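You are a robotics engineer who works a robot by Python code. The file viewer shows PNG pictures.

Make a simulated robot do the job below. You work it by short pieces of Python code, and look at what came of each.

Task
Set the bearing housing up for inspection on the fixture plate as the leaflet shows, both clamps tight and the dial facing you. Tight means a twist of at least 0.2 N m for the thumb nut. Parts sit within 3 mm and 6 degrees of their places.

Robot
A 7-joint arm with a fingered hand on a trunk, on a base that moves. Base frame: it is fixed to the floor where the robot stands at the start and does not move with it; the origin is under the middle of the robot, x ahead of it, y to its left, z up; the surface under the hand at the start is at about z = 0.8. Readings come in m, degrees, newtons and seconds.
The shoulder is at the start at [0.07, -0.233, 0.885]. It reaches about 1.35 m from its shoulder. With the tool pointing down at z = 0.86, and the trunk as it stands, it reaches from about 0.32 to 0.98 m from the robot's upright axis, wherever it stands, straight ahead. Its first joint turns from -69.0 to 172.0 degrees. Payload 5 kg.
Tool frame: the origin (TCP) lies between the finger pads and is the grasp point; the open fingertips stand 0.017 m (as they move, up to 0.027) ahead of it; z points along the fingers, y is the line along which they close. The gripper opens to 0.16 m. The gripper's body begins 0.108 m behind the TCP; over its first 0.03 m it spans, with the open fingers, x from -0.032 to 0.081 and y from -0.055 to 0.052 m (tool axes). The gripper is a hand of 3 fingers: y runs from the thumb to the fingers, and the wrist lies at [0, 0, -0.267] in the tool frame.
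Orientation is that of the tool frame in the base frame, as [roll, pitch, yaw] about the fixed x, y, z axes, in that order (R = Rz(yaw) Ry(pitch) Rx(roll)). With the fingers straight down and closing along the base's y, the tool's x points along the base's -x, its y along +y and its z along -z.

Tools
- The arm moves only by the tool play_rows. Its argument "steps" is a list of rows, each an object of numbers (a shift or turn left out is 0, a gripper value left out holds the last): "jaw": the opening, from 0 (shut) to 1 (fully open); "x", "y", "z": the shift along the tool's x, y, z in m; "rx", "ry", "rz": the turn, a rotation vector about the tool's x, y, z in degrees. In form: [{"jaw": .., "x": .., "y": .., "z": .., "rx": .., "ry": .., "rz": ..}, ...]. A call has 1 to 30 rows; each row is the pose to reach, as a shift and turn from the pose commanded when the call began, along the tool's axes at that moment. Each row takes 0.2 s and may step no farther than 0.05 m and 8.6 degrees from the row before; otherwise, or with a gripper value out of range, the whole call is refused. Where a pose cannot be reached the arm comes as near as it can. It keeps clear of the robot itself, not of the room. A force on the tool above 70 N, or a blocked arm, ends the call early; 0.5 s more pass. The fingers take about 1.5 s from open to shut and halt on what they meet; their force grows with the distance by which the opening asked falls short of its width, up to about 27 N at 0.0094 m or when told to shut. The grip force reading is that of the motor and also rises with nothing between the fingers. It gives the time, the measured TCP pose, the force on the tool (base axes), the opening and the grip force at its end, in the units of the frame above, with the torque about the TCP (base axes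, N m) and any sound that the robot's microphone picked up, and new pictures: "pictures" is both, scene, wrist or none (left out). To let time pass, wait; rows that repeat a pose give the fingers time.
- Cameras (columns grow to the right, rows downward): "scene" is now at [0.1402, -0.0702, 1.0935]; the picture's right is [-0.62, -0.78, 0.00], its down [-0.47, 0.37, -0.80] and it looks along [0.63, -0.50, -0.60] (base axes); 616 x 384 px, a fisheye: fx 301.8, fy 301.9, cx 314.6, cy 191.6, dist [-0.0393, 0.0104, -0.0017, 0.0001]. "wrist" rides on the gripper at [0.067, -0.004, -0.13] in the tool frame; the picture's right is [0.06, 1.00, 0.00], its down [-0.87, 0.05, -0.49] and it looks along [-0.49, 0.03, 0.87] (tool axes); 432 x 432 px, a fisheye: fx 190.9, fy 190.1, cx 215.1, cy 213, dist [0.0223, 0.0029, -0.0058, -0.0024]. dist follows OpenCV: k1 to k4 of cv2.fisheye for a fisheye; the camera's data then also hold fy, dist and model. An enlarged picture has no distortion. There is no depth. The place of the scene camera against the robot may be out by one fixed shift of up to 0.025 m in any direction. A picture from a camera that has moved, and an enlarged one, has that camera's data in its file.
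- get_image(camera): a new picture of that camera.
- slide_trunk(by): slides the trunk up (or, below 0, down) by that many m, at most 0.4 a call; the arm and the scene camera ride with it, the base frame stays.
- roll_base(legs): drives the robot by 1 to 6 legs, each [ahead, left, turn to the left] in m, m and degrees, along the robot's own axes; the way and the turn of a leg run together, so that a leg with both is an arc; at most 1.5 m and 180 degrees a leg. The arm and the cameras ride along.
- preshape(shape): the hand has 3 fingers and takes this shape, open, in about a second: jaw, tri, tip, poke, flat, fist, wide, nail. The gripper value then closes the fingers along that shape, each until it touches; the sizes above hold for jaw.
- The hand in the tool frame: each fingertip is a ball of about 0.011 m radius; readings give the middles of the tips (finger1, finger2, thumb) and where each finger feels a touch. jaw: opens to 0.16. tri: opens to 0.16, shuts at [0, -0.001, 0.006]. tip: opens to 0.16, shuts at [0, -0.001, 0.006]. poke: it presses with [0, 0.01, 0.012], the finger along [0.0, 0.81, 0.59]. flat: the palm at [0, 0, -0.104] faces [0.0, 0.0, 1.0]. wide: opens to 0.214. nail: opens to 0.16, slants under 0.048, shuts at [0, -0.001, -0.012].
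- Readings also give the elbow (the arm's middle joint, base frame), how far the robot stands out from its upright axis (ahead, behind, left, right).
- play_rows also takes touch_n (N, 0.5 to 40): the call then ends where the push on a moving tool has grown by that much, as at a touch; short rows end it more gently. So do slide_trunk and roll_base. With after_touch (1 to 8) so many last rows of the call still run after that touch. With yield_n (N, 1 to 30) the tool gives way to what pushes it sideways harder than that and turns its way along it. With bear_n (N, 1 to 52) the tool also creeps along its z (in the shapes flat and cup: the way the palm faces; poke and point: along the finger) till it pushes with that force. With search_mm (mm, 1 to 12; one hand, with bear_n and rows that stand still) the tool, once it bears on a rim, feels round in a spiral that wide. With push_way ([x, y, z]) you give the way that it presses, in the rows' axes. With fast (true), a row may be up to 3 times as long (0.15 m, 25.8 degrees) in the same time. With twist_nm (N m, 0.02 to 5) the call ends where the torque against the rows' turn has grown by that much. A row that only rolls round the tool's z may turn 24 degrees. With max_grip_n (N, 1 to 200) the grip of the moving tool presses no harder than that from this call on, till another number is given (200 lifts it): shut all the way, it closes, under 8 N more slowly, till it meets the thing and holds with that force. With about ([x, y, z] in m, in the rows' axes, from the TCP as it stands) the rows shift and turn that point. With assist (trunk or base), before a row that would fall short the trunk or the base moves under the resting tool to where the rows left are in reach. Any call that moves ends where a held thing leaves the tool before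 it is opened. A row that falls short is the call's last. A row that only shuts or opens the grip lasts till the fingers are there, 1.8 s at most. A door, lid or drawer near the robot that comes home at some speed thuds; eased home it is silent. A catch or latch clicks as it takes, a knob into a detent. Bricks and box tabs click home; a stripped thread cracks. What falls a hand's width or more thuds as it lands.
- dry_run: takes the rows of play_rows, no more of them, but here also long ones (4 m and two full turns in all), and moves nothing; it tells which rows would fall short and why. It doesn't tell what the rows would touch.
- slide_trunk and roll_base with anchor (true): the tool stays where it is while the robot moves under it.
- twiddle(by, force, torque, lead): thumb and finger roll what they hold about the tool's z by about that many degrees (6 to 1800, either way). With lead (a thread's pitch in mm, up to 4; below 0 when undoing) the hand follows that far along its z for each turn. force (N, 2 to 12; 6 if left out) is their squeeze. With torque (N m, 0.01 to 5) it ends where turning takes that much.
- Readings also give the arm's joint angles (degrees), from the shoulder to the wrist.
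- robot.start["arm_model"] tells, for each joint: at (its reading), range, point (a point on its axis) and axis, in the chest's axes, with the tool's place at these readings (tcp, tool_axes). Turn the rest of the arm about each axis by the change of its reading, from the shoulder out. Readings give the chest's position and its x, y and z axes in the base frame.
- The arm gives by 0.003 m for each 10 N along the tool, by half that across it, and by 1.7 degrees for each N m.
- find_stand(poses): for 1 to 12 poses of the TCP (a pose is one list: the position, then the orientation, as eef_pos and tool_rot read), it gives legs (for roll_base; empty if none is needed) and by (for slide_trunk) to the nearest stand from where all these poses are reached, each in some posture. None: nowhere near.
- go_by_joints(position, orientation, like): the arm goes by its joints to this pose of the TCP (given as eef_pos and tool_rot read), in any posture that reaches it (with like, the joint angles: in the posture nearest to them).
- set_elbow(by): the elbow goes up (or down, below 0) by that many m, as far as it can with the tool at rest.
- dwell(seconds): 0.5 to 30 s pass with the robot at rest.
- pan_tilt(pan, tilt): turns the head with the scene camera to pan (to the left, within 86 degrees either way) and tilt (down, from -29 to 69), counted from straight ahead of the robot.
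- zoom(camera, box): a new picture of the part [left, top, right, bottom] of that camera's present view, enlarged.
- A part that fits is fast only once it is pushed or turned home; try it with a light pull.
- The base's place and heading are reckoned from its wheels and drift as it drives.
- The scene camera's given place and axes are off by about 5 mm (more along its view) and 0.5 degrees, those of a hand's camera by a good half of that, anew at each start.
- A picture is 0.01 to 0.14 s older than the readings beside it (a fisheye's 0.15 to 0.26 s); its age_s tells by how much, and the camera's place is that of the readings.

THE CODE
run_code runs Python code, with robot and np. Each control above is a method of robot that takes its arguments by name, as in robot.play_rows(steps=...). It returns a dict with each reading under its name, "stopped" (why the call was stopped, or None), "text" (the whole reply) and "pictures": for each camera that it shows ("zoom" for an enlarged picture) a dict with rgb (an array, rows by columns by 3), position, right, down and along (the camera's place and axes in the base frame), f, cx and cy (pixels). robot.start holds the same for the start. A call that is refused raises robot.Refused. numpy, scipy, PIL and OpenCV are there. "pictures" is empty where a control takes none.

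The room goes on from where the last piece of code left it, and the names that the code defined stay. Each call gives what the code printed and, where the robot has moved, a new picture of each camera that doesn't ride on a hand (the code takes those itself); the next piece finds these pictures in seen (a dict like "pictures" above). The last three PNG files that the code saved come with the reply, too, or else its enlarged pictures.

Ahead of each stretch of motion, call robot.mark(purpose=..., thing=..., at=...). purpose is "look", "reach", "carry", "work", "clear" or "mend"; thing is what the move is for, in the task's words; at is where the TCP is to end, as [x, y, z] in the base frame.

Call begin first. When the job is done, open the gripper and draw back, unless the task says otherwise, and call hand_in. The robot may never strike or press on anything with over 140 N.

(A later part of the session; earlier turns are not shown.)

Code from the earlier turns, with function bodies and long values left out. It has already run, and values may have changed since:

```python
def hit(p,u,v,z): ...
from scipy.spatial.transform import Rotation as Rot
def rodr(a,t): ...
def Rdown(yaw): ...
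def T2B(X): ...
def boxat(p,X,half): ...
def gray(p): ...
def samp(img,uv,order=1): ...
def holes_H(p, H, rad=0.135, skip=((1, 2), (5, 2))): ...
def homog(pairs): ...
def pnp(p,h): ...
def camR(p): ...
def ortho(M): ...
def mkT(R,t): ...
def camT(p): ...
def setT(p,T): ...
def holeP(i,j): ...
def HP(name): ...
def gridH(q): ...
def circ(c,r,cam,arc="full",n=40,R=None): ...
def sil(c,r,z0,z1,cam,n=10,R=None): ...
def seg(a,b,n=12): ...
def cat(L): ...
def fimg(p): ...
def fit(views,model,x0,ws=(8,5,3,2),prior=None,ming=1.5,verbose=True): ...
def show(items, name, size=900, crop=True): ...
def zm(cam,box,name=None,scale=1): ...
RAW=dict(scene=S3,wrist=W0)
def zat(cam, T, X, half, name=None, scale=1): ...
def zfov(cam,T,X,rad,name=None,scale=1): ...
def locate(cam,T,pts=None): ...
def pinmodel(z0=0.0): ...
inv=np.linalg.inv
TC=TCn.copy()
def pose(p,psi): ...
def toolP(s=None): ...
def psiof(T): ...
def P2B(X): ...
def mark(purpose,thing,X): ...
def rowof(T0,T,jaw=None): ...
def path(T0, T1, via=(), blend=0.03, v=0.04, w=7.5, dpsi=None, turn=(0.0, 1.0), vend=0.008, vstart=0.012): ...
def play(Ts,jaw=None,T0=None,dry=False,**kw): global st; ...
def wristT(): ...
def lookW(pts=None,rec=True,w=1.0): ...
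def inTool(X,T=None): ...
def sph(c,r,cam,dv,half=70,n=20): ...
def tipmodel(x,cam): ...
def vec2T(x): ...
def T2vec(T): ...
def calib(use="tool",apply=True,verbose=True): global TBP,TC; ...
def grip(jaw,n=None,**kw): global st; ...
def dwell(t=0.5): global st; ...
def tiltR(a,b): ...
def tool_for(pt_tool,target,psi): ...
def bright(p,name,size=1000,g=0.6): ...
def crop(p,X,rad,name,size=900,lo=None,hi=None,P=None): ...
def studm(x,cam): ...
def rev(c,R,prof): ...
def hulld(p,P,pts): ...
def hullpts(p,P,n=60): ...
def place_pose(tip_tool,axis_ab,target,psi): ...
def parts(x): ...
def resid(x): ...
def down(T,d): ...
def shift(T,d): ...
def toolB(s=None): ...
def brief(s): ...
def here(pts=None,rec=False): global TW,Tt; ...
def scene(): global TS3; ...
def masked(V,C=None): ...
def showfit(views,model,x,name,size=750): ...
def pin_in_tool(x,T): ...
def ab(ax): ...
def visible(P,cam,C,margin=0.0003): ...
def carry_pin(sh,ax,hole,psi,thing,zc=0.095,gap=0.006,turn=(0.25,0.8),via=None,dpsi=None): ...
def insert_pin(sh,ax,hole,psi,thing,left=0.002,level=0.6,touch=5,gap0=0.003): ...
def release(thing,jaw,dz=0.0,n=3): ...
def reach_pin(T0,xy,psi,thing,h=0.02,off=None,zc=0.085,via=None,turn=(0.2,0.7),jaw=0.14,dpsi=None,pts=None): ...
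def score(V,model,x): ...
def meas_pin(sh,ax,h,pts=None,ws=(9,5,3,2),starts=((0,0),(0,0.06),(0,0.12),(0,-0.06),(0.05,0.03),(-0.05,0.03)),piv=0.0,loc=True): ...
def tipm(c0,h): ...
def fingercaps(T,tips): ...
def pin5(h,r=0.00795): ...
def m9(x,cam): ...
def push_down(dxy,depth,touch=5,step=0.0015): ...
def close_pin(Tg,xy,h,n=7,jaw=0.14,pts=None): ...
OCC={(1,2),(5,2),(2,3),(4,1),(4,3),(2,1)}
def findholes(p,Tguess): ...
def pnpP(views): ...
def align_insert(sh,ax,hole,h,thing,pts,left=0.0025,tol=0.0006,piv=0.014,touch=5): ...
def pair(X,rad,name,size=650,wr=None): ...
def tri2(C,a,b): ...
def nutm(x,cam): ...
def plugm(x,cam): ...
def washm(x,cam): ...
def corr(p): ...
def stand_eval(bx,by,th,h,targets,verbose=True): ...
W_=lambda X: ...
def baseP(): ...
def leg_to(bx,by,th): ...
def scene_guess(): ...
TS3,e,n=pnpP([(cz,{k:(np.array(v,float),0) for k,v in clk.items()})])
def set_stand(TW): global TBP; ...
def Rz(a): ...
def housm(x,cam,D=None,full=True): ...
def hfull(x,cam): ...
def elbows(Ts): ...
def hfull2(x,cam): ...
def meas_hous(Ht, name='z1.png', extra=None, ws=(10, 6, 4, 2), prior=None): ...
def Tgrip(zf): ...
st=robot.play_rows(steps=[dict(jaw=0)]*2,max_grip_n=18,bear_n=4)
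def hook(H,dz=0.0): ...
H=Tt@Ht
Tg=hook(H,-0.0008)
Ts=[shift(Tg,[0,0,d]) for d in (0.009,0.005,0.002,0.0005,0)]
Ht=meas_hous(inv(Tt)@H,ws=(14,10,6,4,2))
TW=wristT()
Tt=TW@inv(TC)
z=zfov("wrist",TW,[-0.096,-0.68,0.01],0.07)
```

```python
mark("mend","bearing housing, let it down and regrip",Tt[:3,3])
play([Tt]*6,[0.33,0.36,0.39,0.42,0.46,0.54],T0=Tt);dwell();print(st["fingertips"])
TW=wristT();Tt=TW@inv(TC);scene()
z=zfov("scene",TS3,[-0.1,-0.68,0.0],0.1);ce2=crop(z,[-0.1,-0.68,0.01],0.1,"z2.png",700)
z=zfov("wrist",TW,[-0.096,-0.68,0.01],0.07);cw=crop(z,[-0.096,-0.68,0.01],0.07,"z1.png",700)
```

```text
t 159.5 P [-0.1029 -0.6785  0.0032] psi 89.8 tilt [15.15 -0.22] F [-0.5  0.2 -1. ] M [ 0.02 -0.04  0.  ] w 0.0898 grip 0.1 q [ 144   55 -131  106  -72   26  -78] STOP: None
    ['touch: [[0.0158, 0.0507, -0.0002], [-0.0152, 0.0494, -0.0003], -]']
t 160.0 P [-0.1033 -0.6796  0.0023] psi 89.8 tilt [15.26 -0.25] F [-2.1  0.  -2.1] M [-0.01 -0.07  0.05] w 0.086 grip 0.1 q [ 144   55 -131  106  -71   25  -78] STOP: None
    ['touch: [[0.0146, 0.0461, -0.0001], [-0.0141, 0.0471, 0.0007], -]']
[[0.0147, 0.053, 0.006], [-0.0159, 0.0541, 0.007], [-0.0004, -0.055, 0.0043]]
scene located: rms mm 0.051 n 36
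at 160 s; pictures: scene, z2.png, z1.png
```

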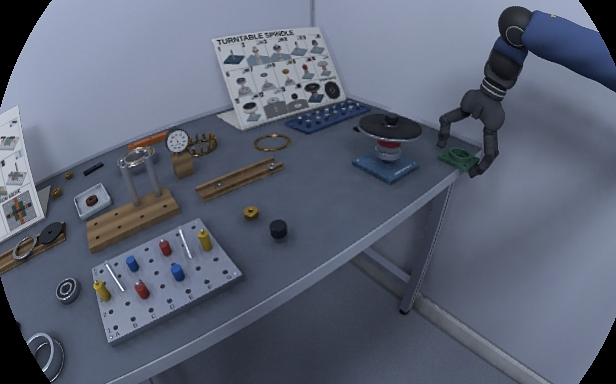

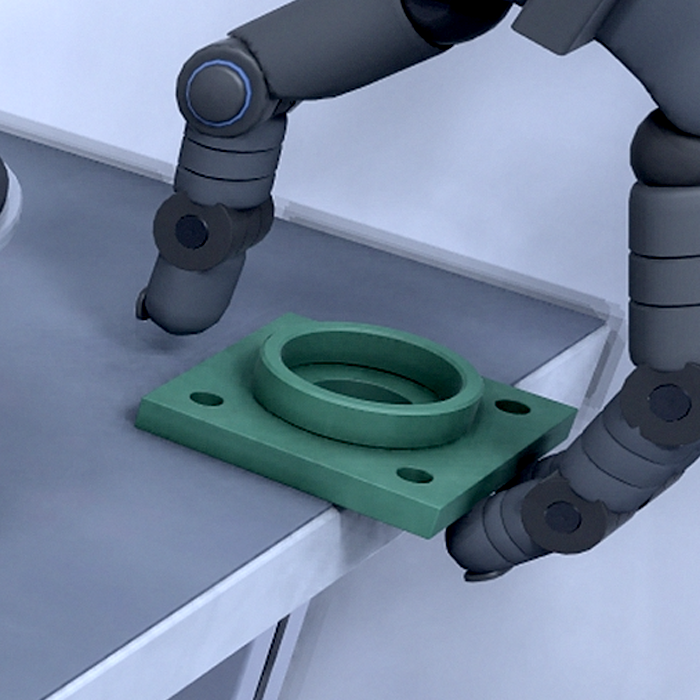

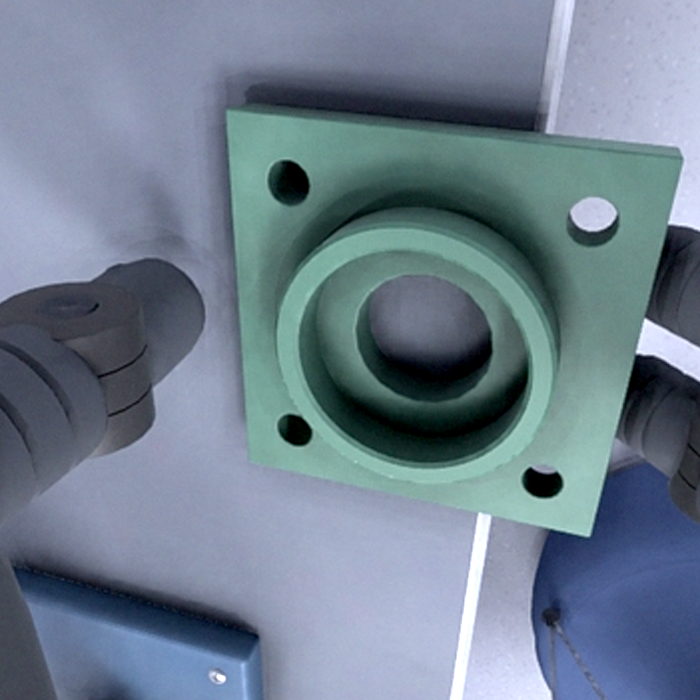

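```python
c0=np.mean([hit(cw,u,v,-0.002) for u,v in ((288,183),(593,221),(294,430),(543,482))],0)
Ht=meas_hous(inv(Tt)@mkT(Rz(0.0),c0-[0,0,0.01]),ws=(14,10,6,4,2))
for p_ in st["fingertips"]: print((inv(Ht)@np.r_[np.array(p_)+[0,0,0.001],1])[:3])
for p_ in ([0.0146, 0.0461, -0.0001], [-0.0141, 0.0471, 0.0007]): print("touch",(inv(Ht)@np.r_[np.array(p_)+[0,0,0.001],1])[:3])
print([hit(cw,u,v,-0.012) for u,v in ((574,5),(556,130),(491,516),(470,695))])
```

```text
fit inl 0.88 med 0.23 [-0.1074 -0.6785 -0.0127  0.0047  0.003   0.0055]
housing in P [-0.1074 -0.6785 -0.0127] yaw 0.27 tilt [0.17 0.32] in tool [-0.0011  0.008   0.0134] [-0.0021 -0.2692 -0.9631]
[-0.0452 -0.0154 -0.006 ]
[-0.0457  0.0152 -0.0072]
[ 0.0585 -0.0013  0.0247]
touch [-0.0402 -0.0154  0.0017]
touch [-0.0407  0.0133  0.0007]
[array([-0.1273, -0.7431, -0.012 ]), array([-0.1277, -0.7223, -0.012 ]), array([-0.1271, -0.6279, -0.012 ]), array([-0.1294, -0.5579, -0.012 ])]
at 160 s; pictures: z1.png
```

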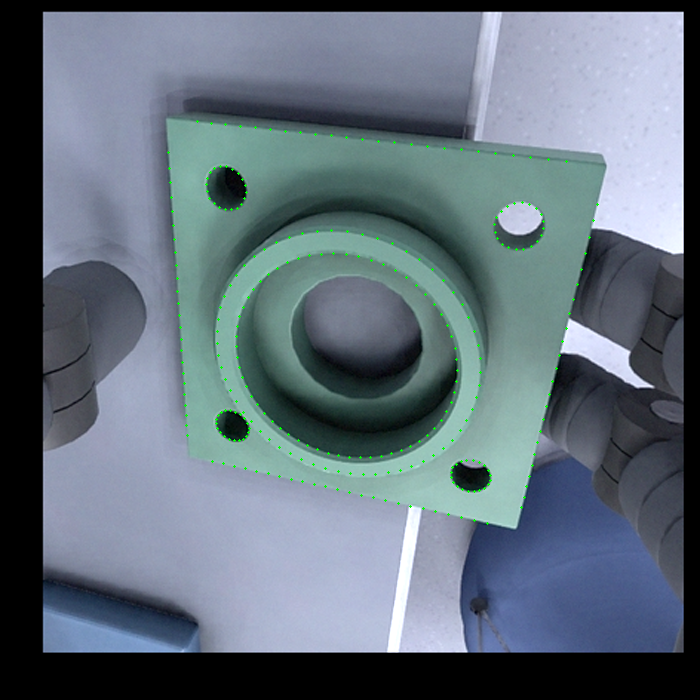

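```python
ZOFF=0.0018
H=Tt@Ht;H=mkT(Rz(Rot.from_matrix(H[:3,:3]).as_rotvec()[2]),H[:3,3])
def hook(H,dz=0.0):
    R=H[:3,:3]@Rdown(90)@Rot.from_euler('x',13.3,degrees=True).as_matrix()
    mid=H[:3,3]+H[:3,:3]@np.array([-0.006,0,0.0094+dz])
    return mkT(R,mid-R@np.array([0,-0.0005,0.0072]))
def pred():
    for nm,p_ in (("finger",[0,0.0450,0.006+ZOFF]),("thumb",[0,-0.046,0.0049+ZOFF])): print("   at contact",nm,((inv(Ht)@np.r_[p_,1])[:3]*1000).round(1))
Tg=hook(H)
play([shift(Tt,[-0.003,0,-0.0008]),shift(Tt,[-0.008,0,-0.0005]),Tg,Tg],0.53,T0=Tt);dwell()
TW=wristT();Tt=TW@inv(TC);Ht=meas_hous(inv(Tt)@H,ws=(14,10,6,4,2),prior=[1,1,1,1,3e-3,3e-3]);pred()
```

```text
t 161.8 P [-0.1158 -0.6779  0.005 ] psi 90.3 tilt [13.16  0.2 ] F [ 0.7  0.5 -0.7] M [ 0.    0.   -0.01] w 0.0852 grip 0.1 q [ 144   55 -132  106  -74   27  -80] STOP: None
t 162.3 P [-0.1158 -0.6779  0.005 ] psi 90.3 tilt [13.16  0.2 ] F [-0.2  0.   0. ] M [0.03 0.01 0.  ] w 0.0852 grip 0.0 q [ 144   55 -132  106  -74   27  -80] STOP: None
  fit inl 0.84 med 0.25 [-0.1055 -0.6781 -0.012   0.0064  0.003   0.0032]
housing in P [-0.1055 -0.6781 -0.012 ] yaw 0.37 tilt [0.17 0.19] in tool [ 0.0004 -0.0062  0.0189] [-0.0055 -0.2327 -0.9725]
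   at contact finger [-52.3   0.4  -1.1]
   at contact thumb [35.9  0.2 21.1]
at 162 s; pictures: scene, z1.png
```

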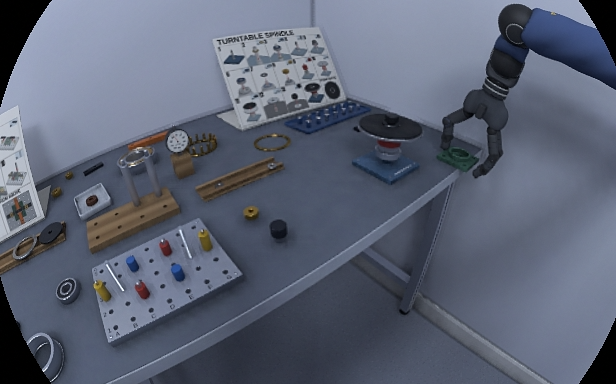

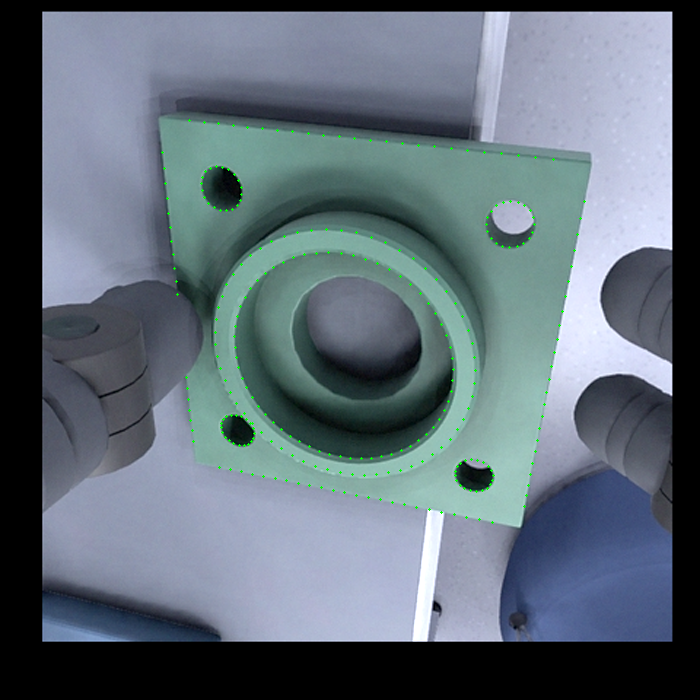

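```python
T1=shift(Tt,[0.0022,-0.0003,-0.0004]);H=Tt@Ht
play([T1,T1],[0.53,0],T0=Tt,max_grip_n=21)
if st["finger_force"]<15: grip(0)
print(st["fingertips"]);dwell();print(st["fingertips"])
TW=wristT();Tt=TW@inv(TC);Ht=meas_hous(inv(Tt)@H,ws=(14,10,6,4,2))
def tipsrel():
    for p_ in st["fingertips"]: print("   tip in housing frame",((inv(Ht)@np.r_[np.array(p_)+[0,0,ZOFF],1])[:3]*1000).round(1))
tipsrel()
```

```text
t 163.8 P [-0.114  -0.6782  0.0037] psi 90.3 tilt [13.15  0.16] F [ 0.7 -0.5 -0.9] M [ 0.    0.06 -0.05] w 0.0685 grip 20.9 q [ 144   55 -132  106  -73   27  -80] STOP: None
    ['touch: [[0.0148, 0.0359, 0.0056], [-0.0151, 0.0365, 0.0063], [0.0, -0.0387, 0.0027]]']
[[0.0146, 0.0437, 0.0062], [-0.0155, 0.0435, 0.0065], [0.0011, -0.0467, 0.0049]]
t 164.3 P [-0.114  -0.6782  0.0037] psi 90.3 tilt [13.12  0.15] F [ 0.6 -0.3 -0.2] M [-0.01  0.09 -0.01] w 0.0685 grip 21.1 q [ 144   55 -132  106  -74   27  -80] STOP: None
    ['touch: [[0.0161, 0.0358, 0.0058], [-0.0149, 0.0374, 0.0067], [-0.0005, -0.0396, 0.0028]]']
[[0.0146, 0.0437, 0.0062], [-0.0155, 0.0435, 0.0065], [0.0011, -0.0467, 0.0049]]
  fit inl 0.82 med 0.26 [-0.106  -0.6781 -0.0123  0.007   0.0036  0.0044]
housing in P [-0.106  -0.6781 -0.0123] yaw 0.40 tilt [0.21 0.25] in tool [-0.     -0.0041  0.0174] [-0.0059 -0.2325 -0.9726]
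   tip in housing frame [-48.7 -14.5  -2.1]
   tip in housing frame [-48.4  15.6  -2.2]
   tip in housing frame [38.9 -1.3 20.3]
at 164 s; pictures: scene, z1.png
```

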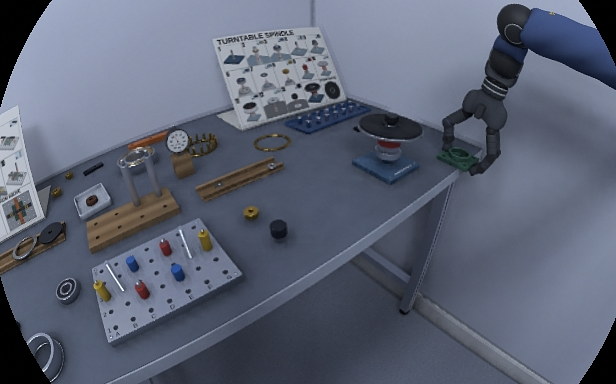

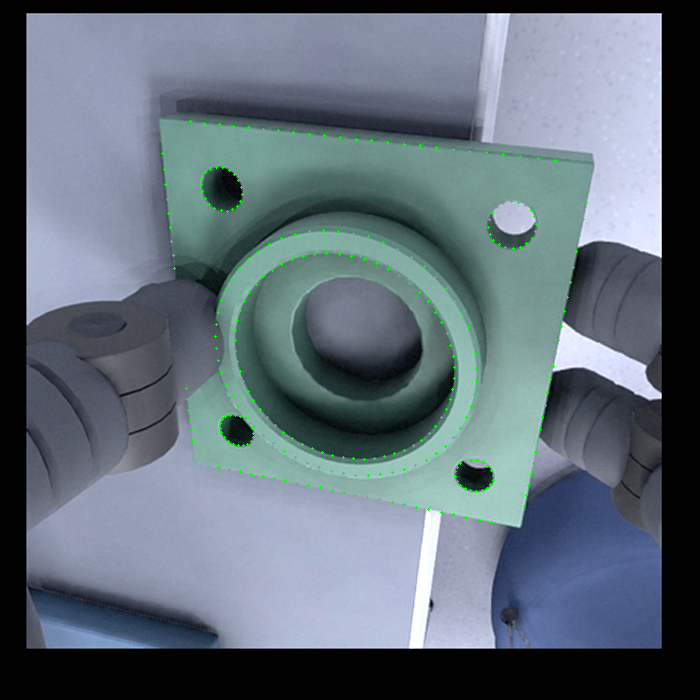

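```python
mark("carry","bearing housing onto the pins",hook(mkT(np.eye(3),[0,0,0.02]))[:3,3])
play([shift(Tt,d) for d in ([0,0,0.0015],[0.001,0,0.0035],[0.004,0,0.006],[0.007,0,0.008])],T0=Tt);dwell();print(st["fingertips"])
TW=wristT();Tt=TW@inv(TC);Ht=meas_hous(Ht,ws=(14,10,6,4,2));tipsrel()
```

```text
t 165.6 P [-0.1059 -0.6783  0.0123] psi 90.3 tilt [13.1   0.13] F [-0.3 -0.7 -5.7] M [0.   0.06 0.  ] w 0.0683 grip 20.9 q [ 144   54 -131  105  -74   27  -80] STOP: None
    ['touch: [[0.0146, 0.0369, 0.0071], [-0.0155, 0.037, 0.0064], [-0.0002, -0.0387, 0.0041]]']
t 166.1 P [-0.1066 -0.6796  0.0117] psi 90.3 tilt [13.13  0.1 ] F [-0.1 -0.1 -5.1] M [-0.01  0.03 -0.01] w 0.0683 grip 20.6 q [ 144   54 -131  105  -74   27  -80] STOP: None
    ['touch: [[0.0146, 0.0372, 0.0068], [-0.0155, 0.0374, 0.0051], [0.0003, -0.0383, 0.0042]]']
[[0.0154, 0.0452, 0.006], [-0.0152, 0.0451, 0.0051], [0.0, -0.0454, 0.0048]]
  fit inl 0.83 med 0.27 [-0.0987 -0.6793 -0.0047  0.0106 -0.0028 -0.0078]
housing in P [-0.0987 -0.6793 -0.0047] yaw 0.61 tilt [-0.16 -0.45] in tool [-0.0002 -0.0039  0.0178] [ 0.0072 -0.2264 -0.974 ]
   tip in housing frame [-50.2 -15.4  -1.2]
   tip in housing frame [-50.1  15.2  -0.5]
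   tip in housing frame [37.9 -0.3 20.4]
at 166 s; pictures: scene, z1.png
```

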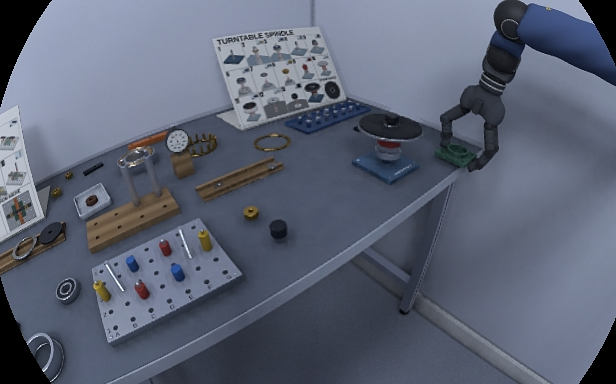

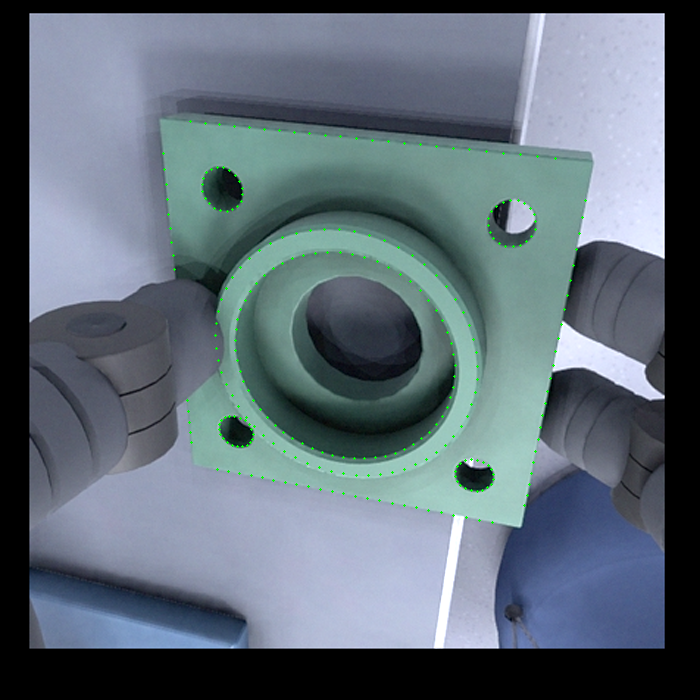

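```python
p0=Tt[:3,3];T1=shift(Tt,[0.04,0,0.03])
play(path(Tt,T1,via=[p0+[0.002,0,0.018]],blend=0.012,v=0.015,vstart=0.006),T0=Tt);print(st["fingertips"])
TW=wristT();Tt=TW@inv(TC);Ht=meas_hous(Ht,ws=(10,6,4,2));tipsrel()
```

```text
t 167.5 P [-0.0657 -0.6812  0.0409] psi 90.3 tilt [12.99  0.27] F [-0.5  0.2 -5. ] M [0.01 0.03 0.  ] w 0.0683 grip 20.8 q [ 142   49 -129  100  -74   30  -80] STOP: None
    ['touch: [[0.0156, 0.0365, 0.0072], [-0.0146, 0.0365, 0.007], [0.0001, -0.04, 0.0046]]']
[[0.0154, 0.0452, 0.006], [-0.0152, 0.0451, 0.0051], [0.0, -0.0454, 0.0048]]
  fit inl 0.83 med 0.30 [-0.0578 -0.6808  0.0242  0.0111 -0.001  -0.0123]
housing in P [-0.0578 -0.6808  0.0242] yaw 0.64 tilt [-0.06 -0.7 ] in tool [-0.0003 -0.0039  0.018 ] [ 0.0086 -0.2256 -0.9742]
   tip in housing frame [-50.2 -15.5  -1. ]
   tip in housing frame [-50.2  15.1  -0.3]
   tip in housing frame [37.8 -0.4 20.5]
at 167 s; pictures: scene, z1.png
```

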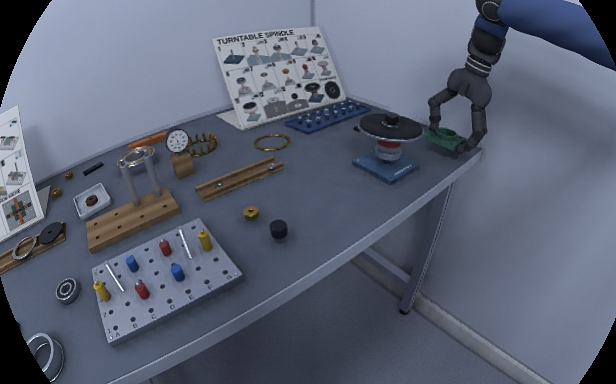

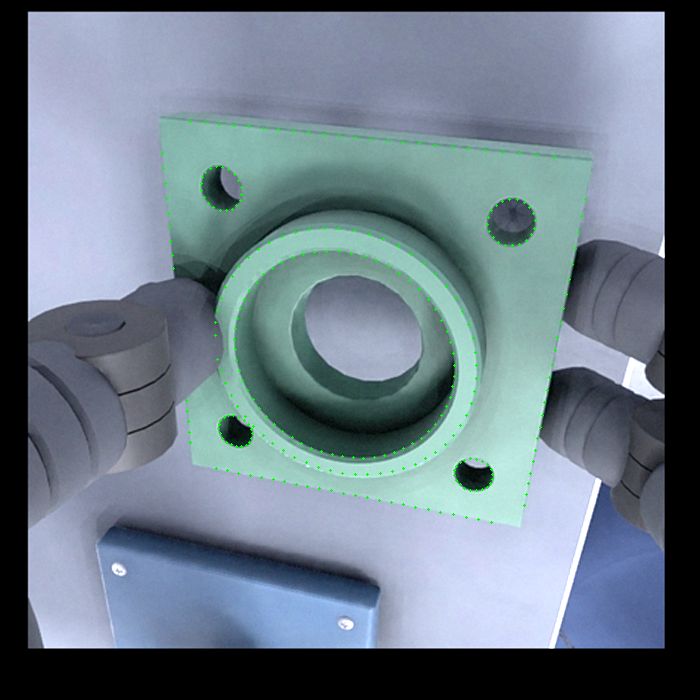

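```python
Tg=mkT(np.eye(3),[0,0,0.037])@inv(Ht);p0=Tt[:3,3]
Ts=path(Tt,Tg,via=[[p0[0]+0.01,p0[1],0.18],[-0.04,-0.40,0.18],[Tg[0,3],Tg[1,3],0.135]],blend=0.05,v=0.042,vend=0.004)
print(len(Ts));play(Ts,T0=Tt);dwell();print(st["fingertips"])
z=zfov("wrist",wristT(),[0,0,0],0.12)
czw=crop(z,[0,0,0],0.12,"z1.png",900,P=np.array([holeP(i,j) for i in range(7) for j in range(5)]))
```

```text
24
t 172.7 P [-0.0066  0.0015  0.052 ] psi 89.7 tilt [12.92 -0.58] F [ 0.7 -0.5 -4.8] M [0.02 0.03 0.01] w 0.0676 grip 20.8 q [143   7 -92 126 -59  31   4] STOP: None
    ['touch: [[0.0154, 0.0371, 0.007], [-0.0152, 0.0372, 0.0072], [-0.0012, -0.0393, 0.0043]]']
t 173.2 P [-0.0064  0.0011  0.0521] psi 89.7 tilt [12.92 -0.57] F [-0.  -0.2 -5. ] M [ 0.    0.05 -0.01] w 0.0676 grip 21.2 q [143   7 -92 126 -59  31   4] STOP: None
    ['touch: [[0.015, 0.0368, 0.0071], [-0.0153, 0.037, 0.0063], [-0.0008, -0.0389, 0.0042]]']
[[0.0145, 0.0444, 0.0062], [-0.0152, 0.0451, 0.0051], [0.0, -0.0454, 0.0048]]
at 173 s; pictures: scene, z1.png
```

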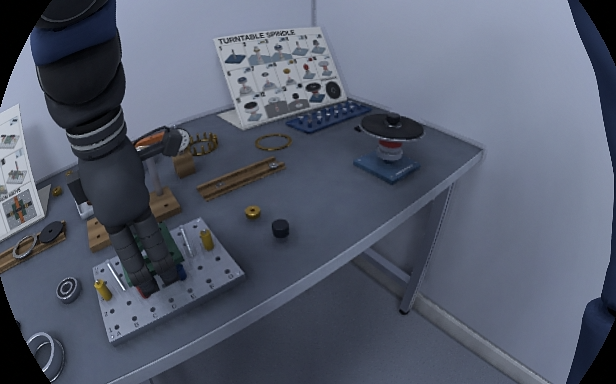

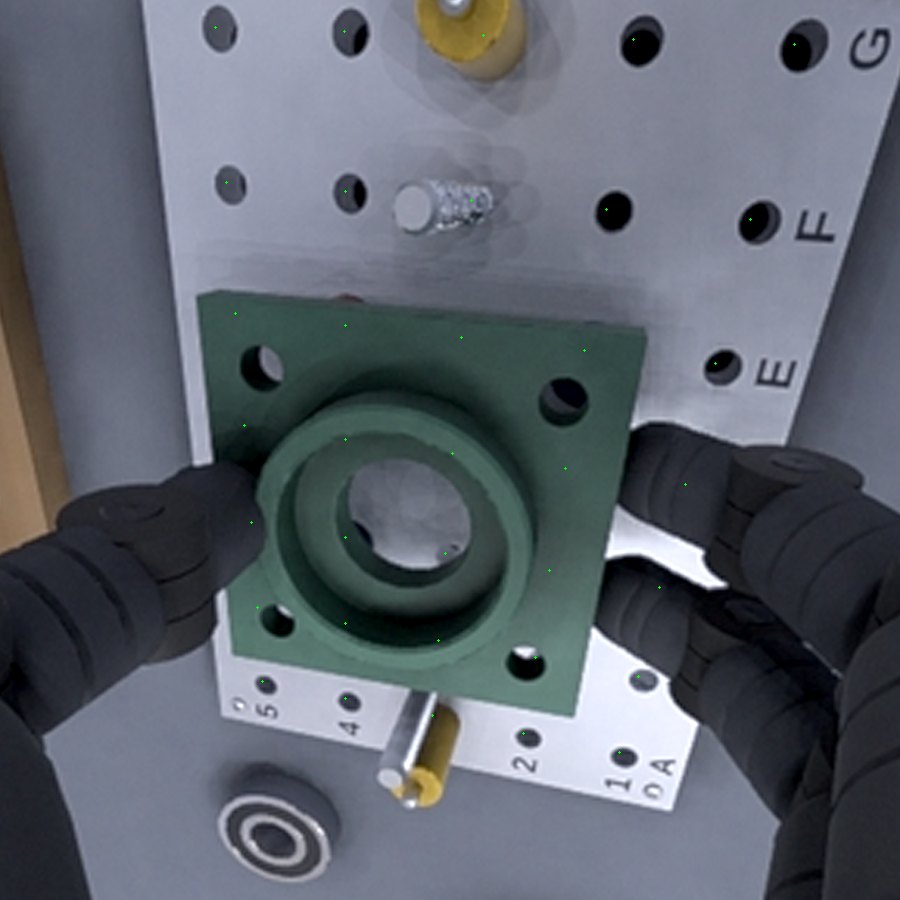

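```python
print(OCC)
pts=[([0,-0.075,0],0.06),([-0.045,-0.06,0],0.04),([0.045,-0.06,0],0.04),([0,0.085,0],0.07)]
RAW["wrist"]=robot.get_image(camera="wrist")["pictures"]["wrist"]
try:
    here(pts,True)
except Exception as e: print("fail",e)
V=zfov("wrist",TW,[0,-0.03,0],0.11)
G=np.vstack([circ(holeP(i,j),0.00415,V["position"],n=16)[0] for i in range(7) for j in range(5)])
crop(V,[0,-0.03,0],0.11,"z1.png",1000,P=G)
```

```text
{(2, 3), (0, 2), (1, 2), (6, 2), (2, 1), (4, 3), (4, 1), (5, 2)}
wrist located: rms mm 0.032 n 22
   tool (camera) [-0.0047  0.0005  0.0509] psi 89.71 tilt [12.96 -0.48] minus reading mm [ 1.7 -0.6 -1.2]
at 173 s; pictures: z1.png
```

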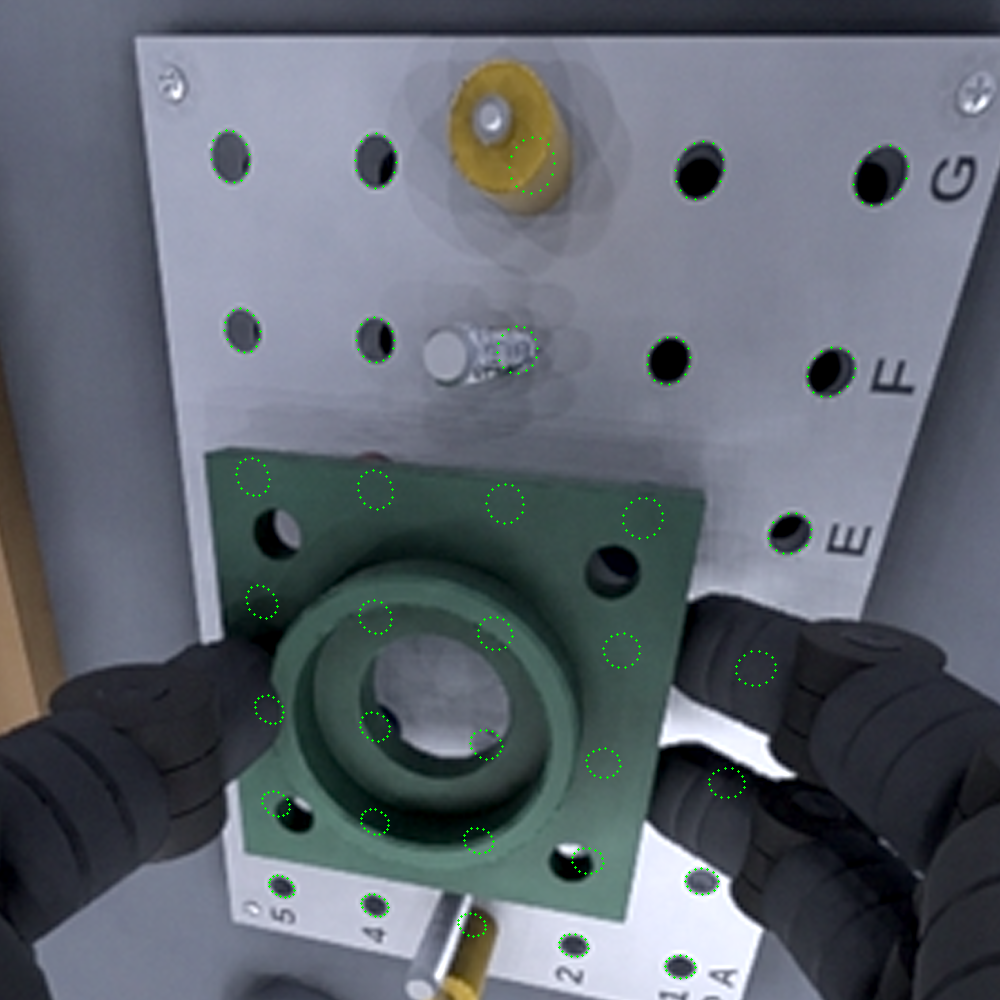

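```python
set_stand(TW)
Ht=meas_hous(Ht); tipsrel()
try:
    scene(); 
    V=zfov("scene",TS3,[0,0,0.03],0.12)
    H=Tt@Ht
    P=cat(housm(np.r_[H[:3,3],Rot.from_matrix(H[:3,:3]).as_rotvec()[2],ab(H[:3,2])],V["position"]))[0]
    crop(V,[0,0,0.03],0.10,"z2.png",1000,P=P)
except Exception as e: print(e)
```

```text
plate in base [0.5244 0.031  0.8119] -35.40278951970379
  fit inl 0.76 med 0.25 [ 0.0033  0.0006  0.0343  0.0046 -0.0065  0.0023]
housing in P [0.0033 0.0006 0.0343] yaw 0.27 tilt [-0.37  0.13] in tool [-0.0002 -0.004   0.018 ] [ 0.0051 -0.2198 -0.9755]
   tip in housing frame [-49.6 -14.3  -0.8]
   tip in housing frame [-50.2  15.5  -0. ]
   tip in housing frame [37.9 -0.5 20.2]
scene located: rms mm 0.037 n 23
at 173 s; pictures: z1.png, z2.png
```

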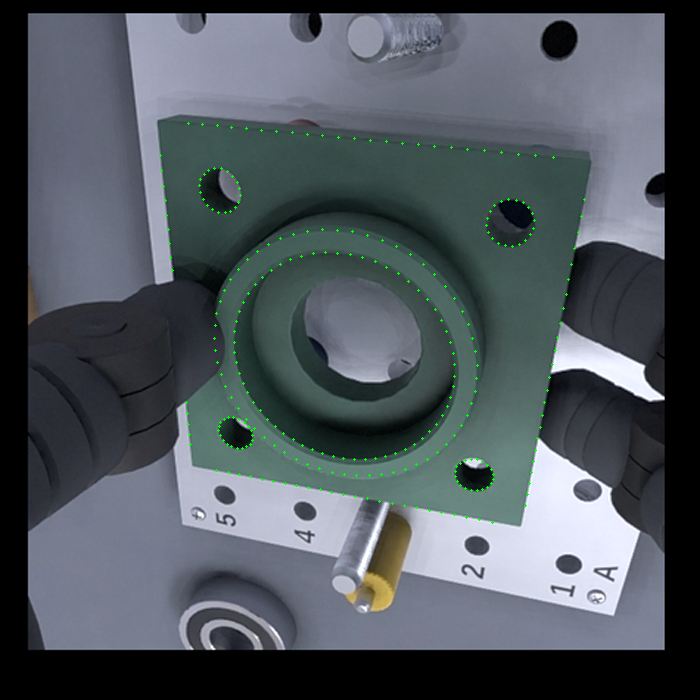

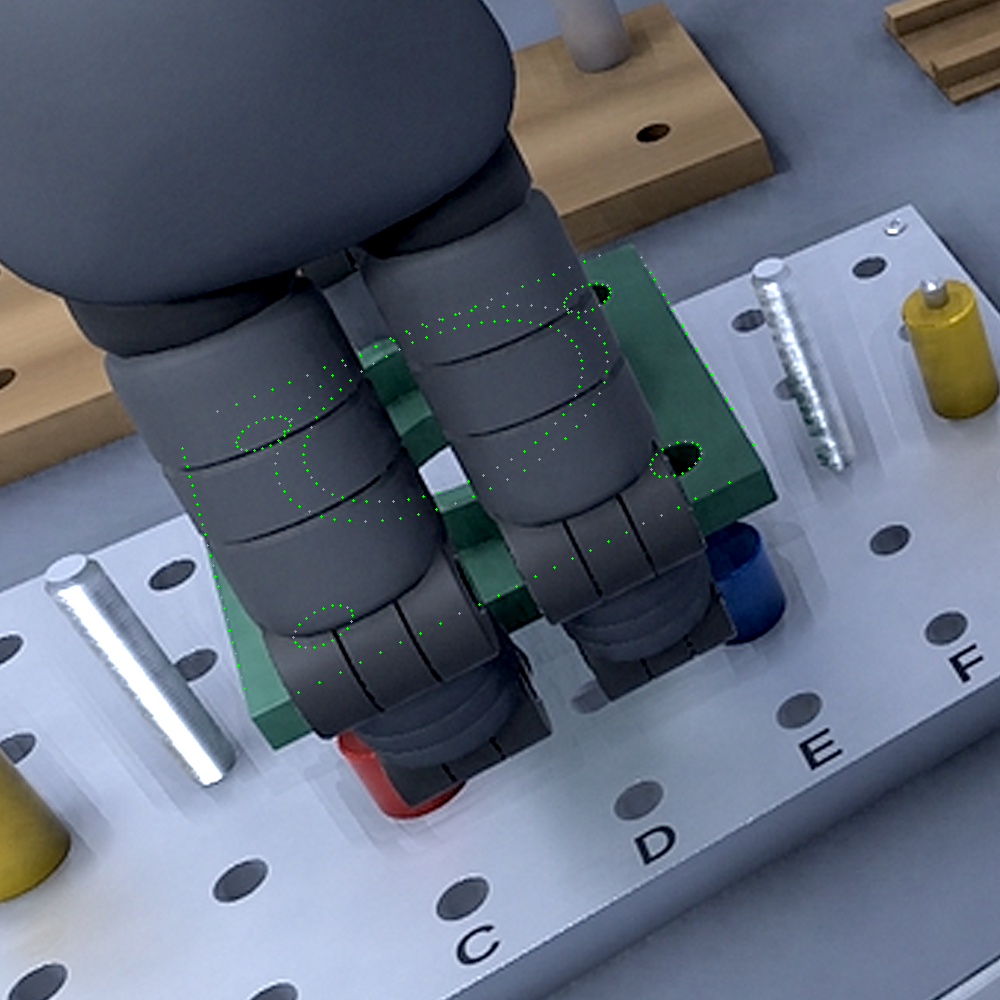

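```python
HPTS=pts
T1=mkT(np.eye(3),[0,0,0.0315])@inv(Ht)
mark("carry","bearing housing",(mkT(np.eye(3),[0,0,0.020])@inv(Ht))[:3,3])
play([T1],T0=Tt);dwell();here(HPTS,True);Ht=meas_hous(Ht)
```

```text
t 173.9 P [-0.0072  0.0013  0.0493] psi 89.2 tilt [12.85 -0.58] F [-0.4  0.6 -5.3] M [-0.02  0.08 -0.01] w 0.0676 grip 20.9 q [143   8 -92 127 -59  31   5] STOP: None
    ['touch: [[0.0146, 0.037, 0.0071], [-0.0152, 0.0364, 0.0075], [-0.0006, -0.039, 0.004]]']
t 174.4 P [-0.0073  0.0013  0.0494] psi 89.2 tilt [12.84 -0.58] F [-0.   0.1 -5.4] M [-0.04  0.04  0.01] w 0.0676 grip 20.7 q [143   8 -92 127 -59  31   5] STOP: None
    ['touch: [[0.0141, 0.0374, 0.0074], [-0.0151, 0.037, 0.0066], [-0.0005, -0.0384, 0.0046]]']
wrist located: rms mm 0.035 n 23
   tool (camera) [-0.008  -0.0004  0.0481] psi 89.21 tilt [12.87 -0.56] minus reading mm [-0.7 -1.7 -1.3]
  fit inl 0.77 med 0.24 [-0.     -0.0004  0.0314 -0.0038 -0.0053  0.0024]
housing in P [-0.     -0.0004  0.0314] yaw -0.22 tilt [-0.31  0.14] in tool [-0.0002 -0.004   0.018 ] [ 0.0046 -0.2195 -0.9756]
at 174 s; pictures: scene, z1.png
```

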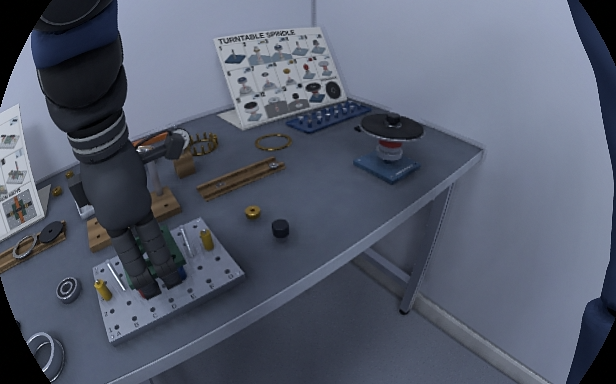

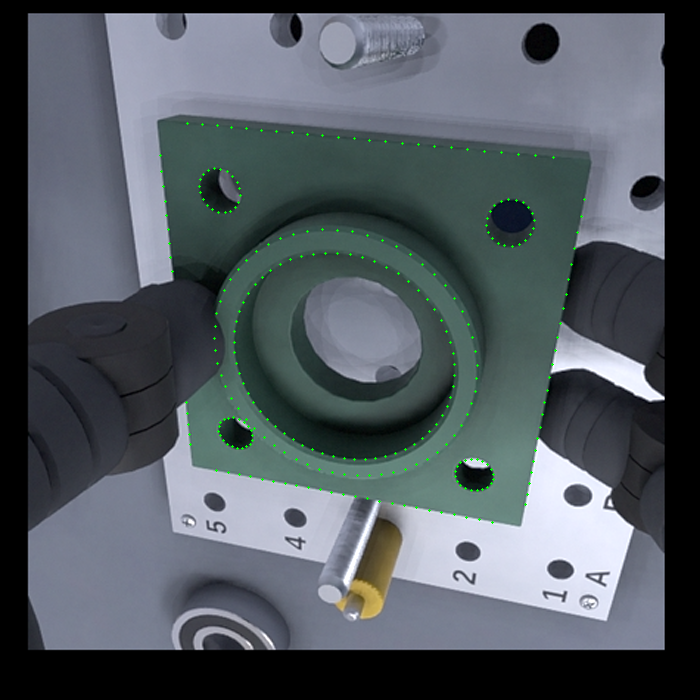

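```python
push_down([0,0.0003],0.0118,touch=5)
here(HPTS,True);Ht=meas_hous(Ht)
```

```text
t 176.6 P [-0.0078  0.0004  0.037 ] psi 89.1 tilt [12.75 -0.64] F [ 0.3  0.1 -5.6] M [0.01 0.09 0.  ] w 0.0676 grip 21.3 q [142   7 -92 127 -58  29   5] STOP: None
    ['touch: [[0.0143, 0.0357, 0.0073], [-0.0154, 0.0362, 0.0071], [-0.0008, -0.0393, 0.0039]]']
t 177.1 P [-0.0078  0.0004  0.0371] psi 89.1 tilt [12.75 -0.64] F [ 0.  -0.3 -4.6] M [-0.02  0.08 -0.01] w 0.0676 grip 20.7 q [142   7 -92 127 -58  29   5] STOP: None
    ['touch: [[0.0144, 0.0375, 0.0069], [-0.0148, 0.0365, 0.0072], [-0.0013, -0.0391, 0.0041]]']
wrist located: rms mm 0.033 n 21
   tool (camera) [-0.0076  0.0003  0.0371] psi 89.21 tilt [12.85 -0.54] minus reading mm [ 0.2 -0.2 -0. ]
  fit inl 0.72 med 0.29 [ 0.0004  0.0003  0.0204 -0.0026 -0.0044  0.0026]
housing in P [0.0004 0.0003 0.0204] yaw -0.15 tilt [-0.25  0.15] in tool [-0.0003 -0.004   0.018 ] [ 0.004  -0.22   -0.9755]
at 177 s; pictures: scene, z1.png
```

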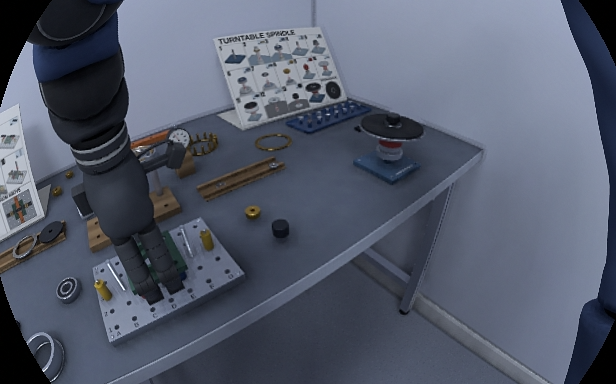

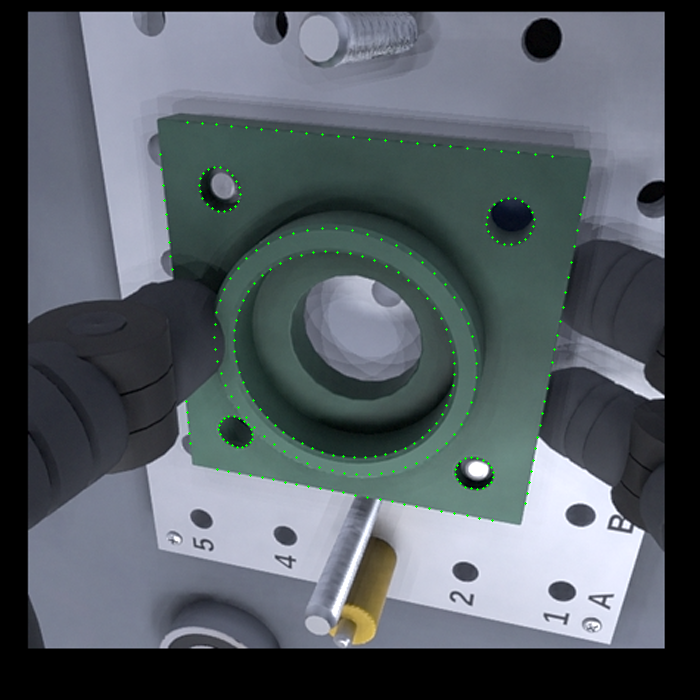

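```python
Tup=shift(Tt,[0,0,0.09])
Tb=pose([0.174,-0.632,0.01],92.5)
Ts=path(Tup,Tb,via=[[0.174,-0.55,0.15],[0.174,-0.632,0.10]],v=0.045)
print(len(Ts));play(Ts,T0=Tt,dry=True)
E=elbows(Ts);print(E[::4].round(2))
```

```text
20
20 every row is in reach
fingertips at the last pose, as now bent (base frame): [[0.255, -0.573, 0.816], [0.27, -0.547, 0.816], [0.338, -0.609, 0.817]]
[[  -0.34   -0.37    0.54    0.    146.91   11.07  -90.88  121.24  -61.31   38.67   -2.45]
 [  -0.37   -0.44    0.52    0.    145.3    18.25 -102.64  114.81  -64.87   40.07  -23.33]
 [  -0.37   -0.46    0.5     0.    144.18   19.75 -116.49  100.2   -69.17   43.87  -48.19]
 [  -0.31   -0.44    0.49    0.    141.17   13.61 -132.5    77.45  -73.12   52.39  -74.28]
 [  -0.25   -0.46    0.43    0.    133.     11.2  -143.57   64.44  -71.18   55.4   -87.  ]]
at 177 s; pictures: scene
```

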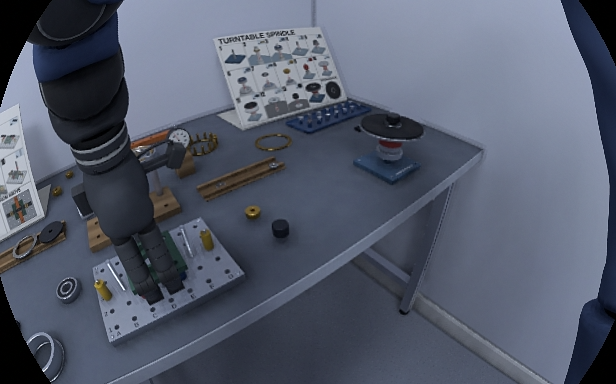

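```python
mark("clear","bearing housing",Tt[:3,3]+[0,0,0.09])
Tl=shift(Tt,[0,0,-0.0005])
play([Tl,Tl],[None,0.535],T0=Tt)
print(st["fingertips"]);dwell();here(HPTS,True);Ht=meas_hous(Ht);tipsrel()
```

```text
t 178.5 P [-0.0056  0.0007  0.0365] psi 89.2 tilt [12.79 -0.46] F [-1.1  0.1 -0.5] M [-0.01  0.01 -0.01] w 0.0865 grip 0.1 q [142   7 -92 127 -58  29   5] STOP: None
[[0.0145, 0.0529, 0.0062], [-0.0154, 0.0536, 0.0059], [0.0001, -0.0561, 0.006]]
t 179.0 P [-0.0055  0.0006  0.0365] psi 89.2 tilt [12.78 -0.46] F [ 0.4 -0.3 -0.3] M [-0.01  0.01  0.  ] w 0.0856 grip 0.0 q [142   7 -92 127 -58  29   5] STOP: None
wrist located: rms mm 0.035 n 23
   tool (camera) [-0.0078  0.0004  0.0361] psi 89.21 tilt [12.81 -0.44] minus reading mm [-2.3 -0.2 -0.4]
  fit inl 0.75 med 0.32 [ 0.0005  0.0004  0.0202 -0.0029  0.0027  0.0037]
housing in P [0.0005 0.0004 0.0202] yaw -0.17 tilt [0.15 0.21] in tool [-0.0002 -0.0045  0.0174] [ 0.001  -0.2263 -0.9741]
   tip in housing frame [-58.2 -14.   -3.8]
   tip in housing frame [-58.6  15.9  -3.7]
   tip in housing frame [46.4 -0.6 21.7]
at 179 s; pictures: scene, z1.png
```

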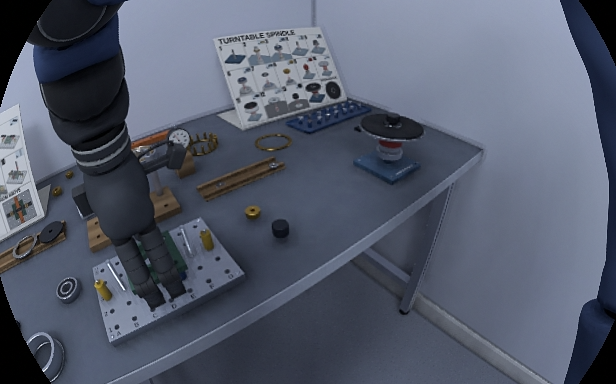

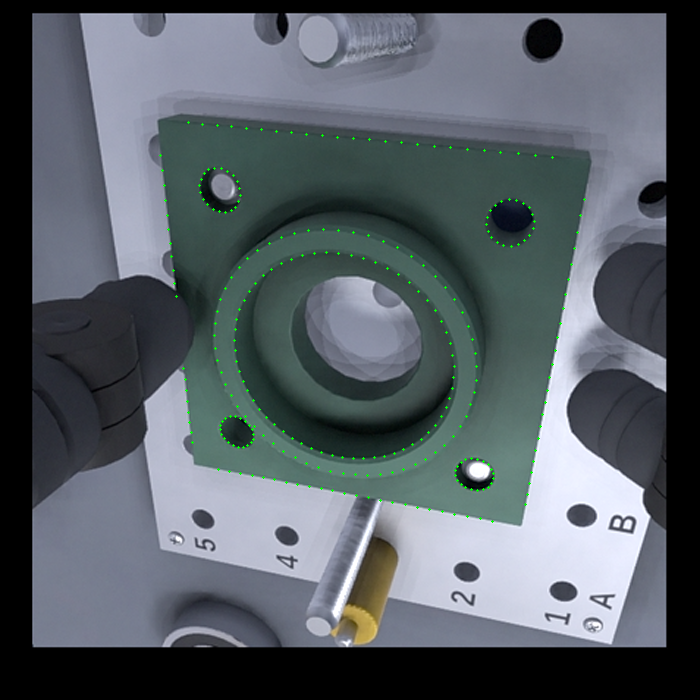

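```python
Th=pose([0.174,-0.632,0.085],92.5)
mark("reach","clamp bar",[0.174,-0.632,0.0])
p0=Tt[:3,3]
Ts=path(Tt,Th,via=[[p0[0]-0.002,p0[1],0.125],[0.10,-0.30,0.15],[0.174,-0.55,0.145]],blend=0.05,v=0.045,turn=(0.1,0.6),vstart=0.008)
print(len(Ts));play(Ts,T0=Tt)
st=robot.preshape(shape="nail");brief(st);print(st["fingertips"])
```

```text
20
t 183.5 P [ 0.1736 -0.6304  0.0857] psi 92.5 tilt [-0.16 -0.17] F [ 0.5  0.3 -0.9] M [ 0.02 -0.04  0.  ] w 0.0856 grip 0.1 q [ 135    9 -147   64  -71   59  -88] STOP: None
t 184.4 P [ 0.174  -0.6319  0.0867] psi 92.5 tilt [-0.12 -0.28] F [ 0.1 -0.8 -0.4] M [-0.01  0.    0.  ] w 0.1583 grip 0.1 q [ 135    9 -147   64  -71   59  -88] STOP: None
[[0.0156, 0.0905, 0.0062], [-0.0141, 0.0896, 0.0067], [-0.0003, -0.0908, 0.0063]]
at 184 s; pictures: scene
```

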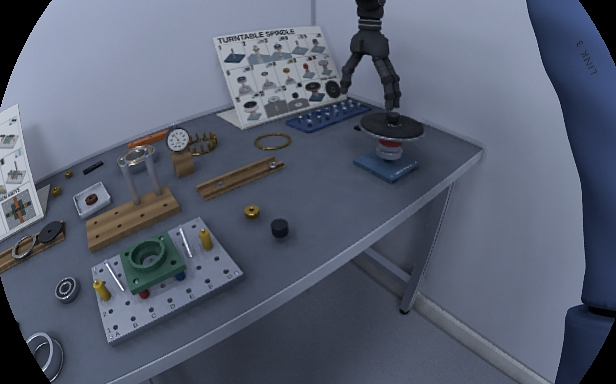

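```python
dwell()
RAW["wrist"]=robot.get_image(camera="wrist")["pictures"]["wrist"]
bright(RAW["wrist"],"z1.png",900)
TW=wristT();Tt=toolP()
B2=np.array([(0.1853,-0.6638),(0.1656,-0.6651),(0.1627,-0.599),(0.1825,-0.5979)])
V=zfov("wrist",TW,[0.174,-0.632,-0.004],0.05)
P=np.vstack([seg([*B2[i],-0.004],[*B2[(i+1)%4],-0.004])[0] for i in range(4)])
Cw=crop(V,[0.174,-0.632,-0.004],0.05,"z2.png",900,P=P)
```

```text
t 184.9 P [ 0.174  -0.6317  0.0868] psi 92.5 tilt [-0.12 -0.28] F [ 0.1 -0.1 -0. ] M [ 0.   -0.04 -0.02] w 0.1595 grip 0.0 q [ 135    9 -147   64  -71   59  -88] STOP: None
at 185 s; pictures: scene, z1.png, z2.png
```

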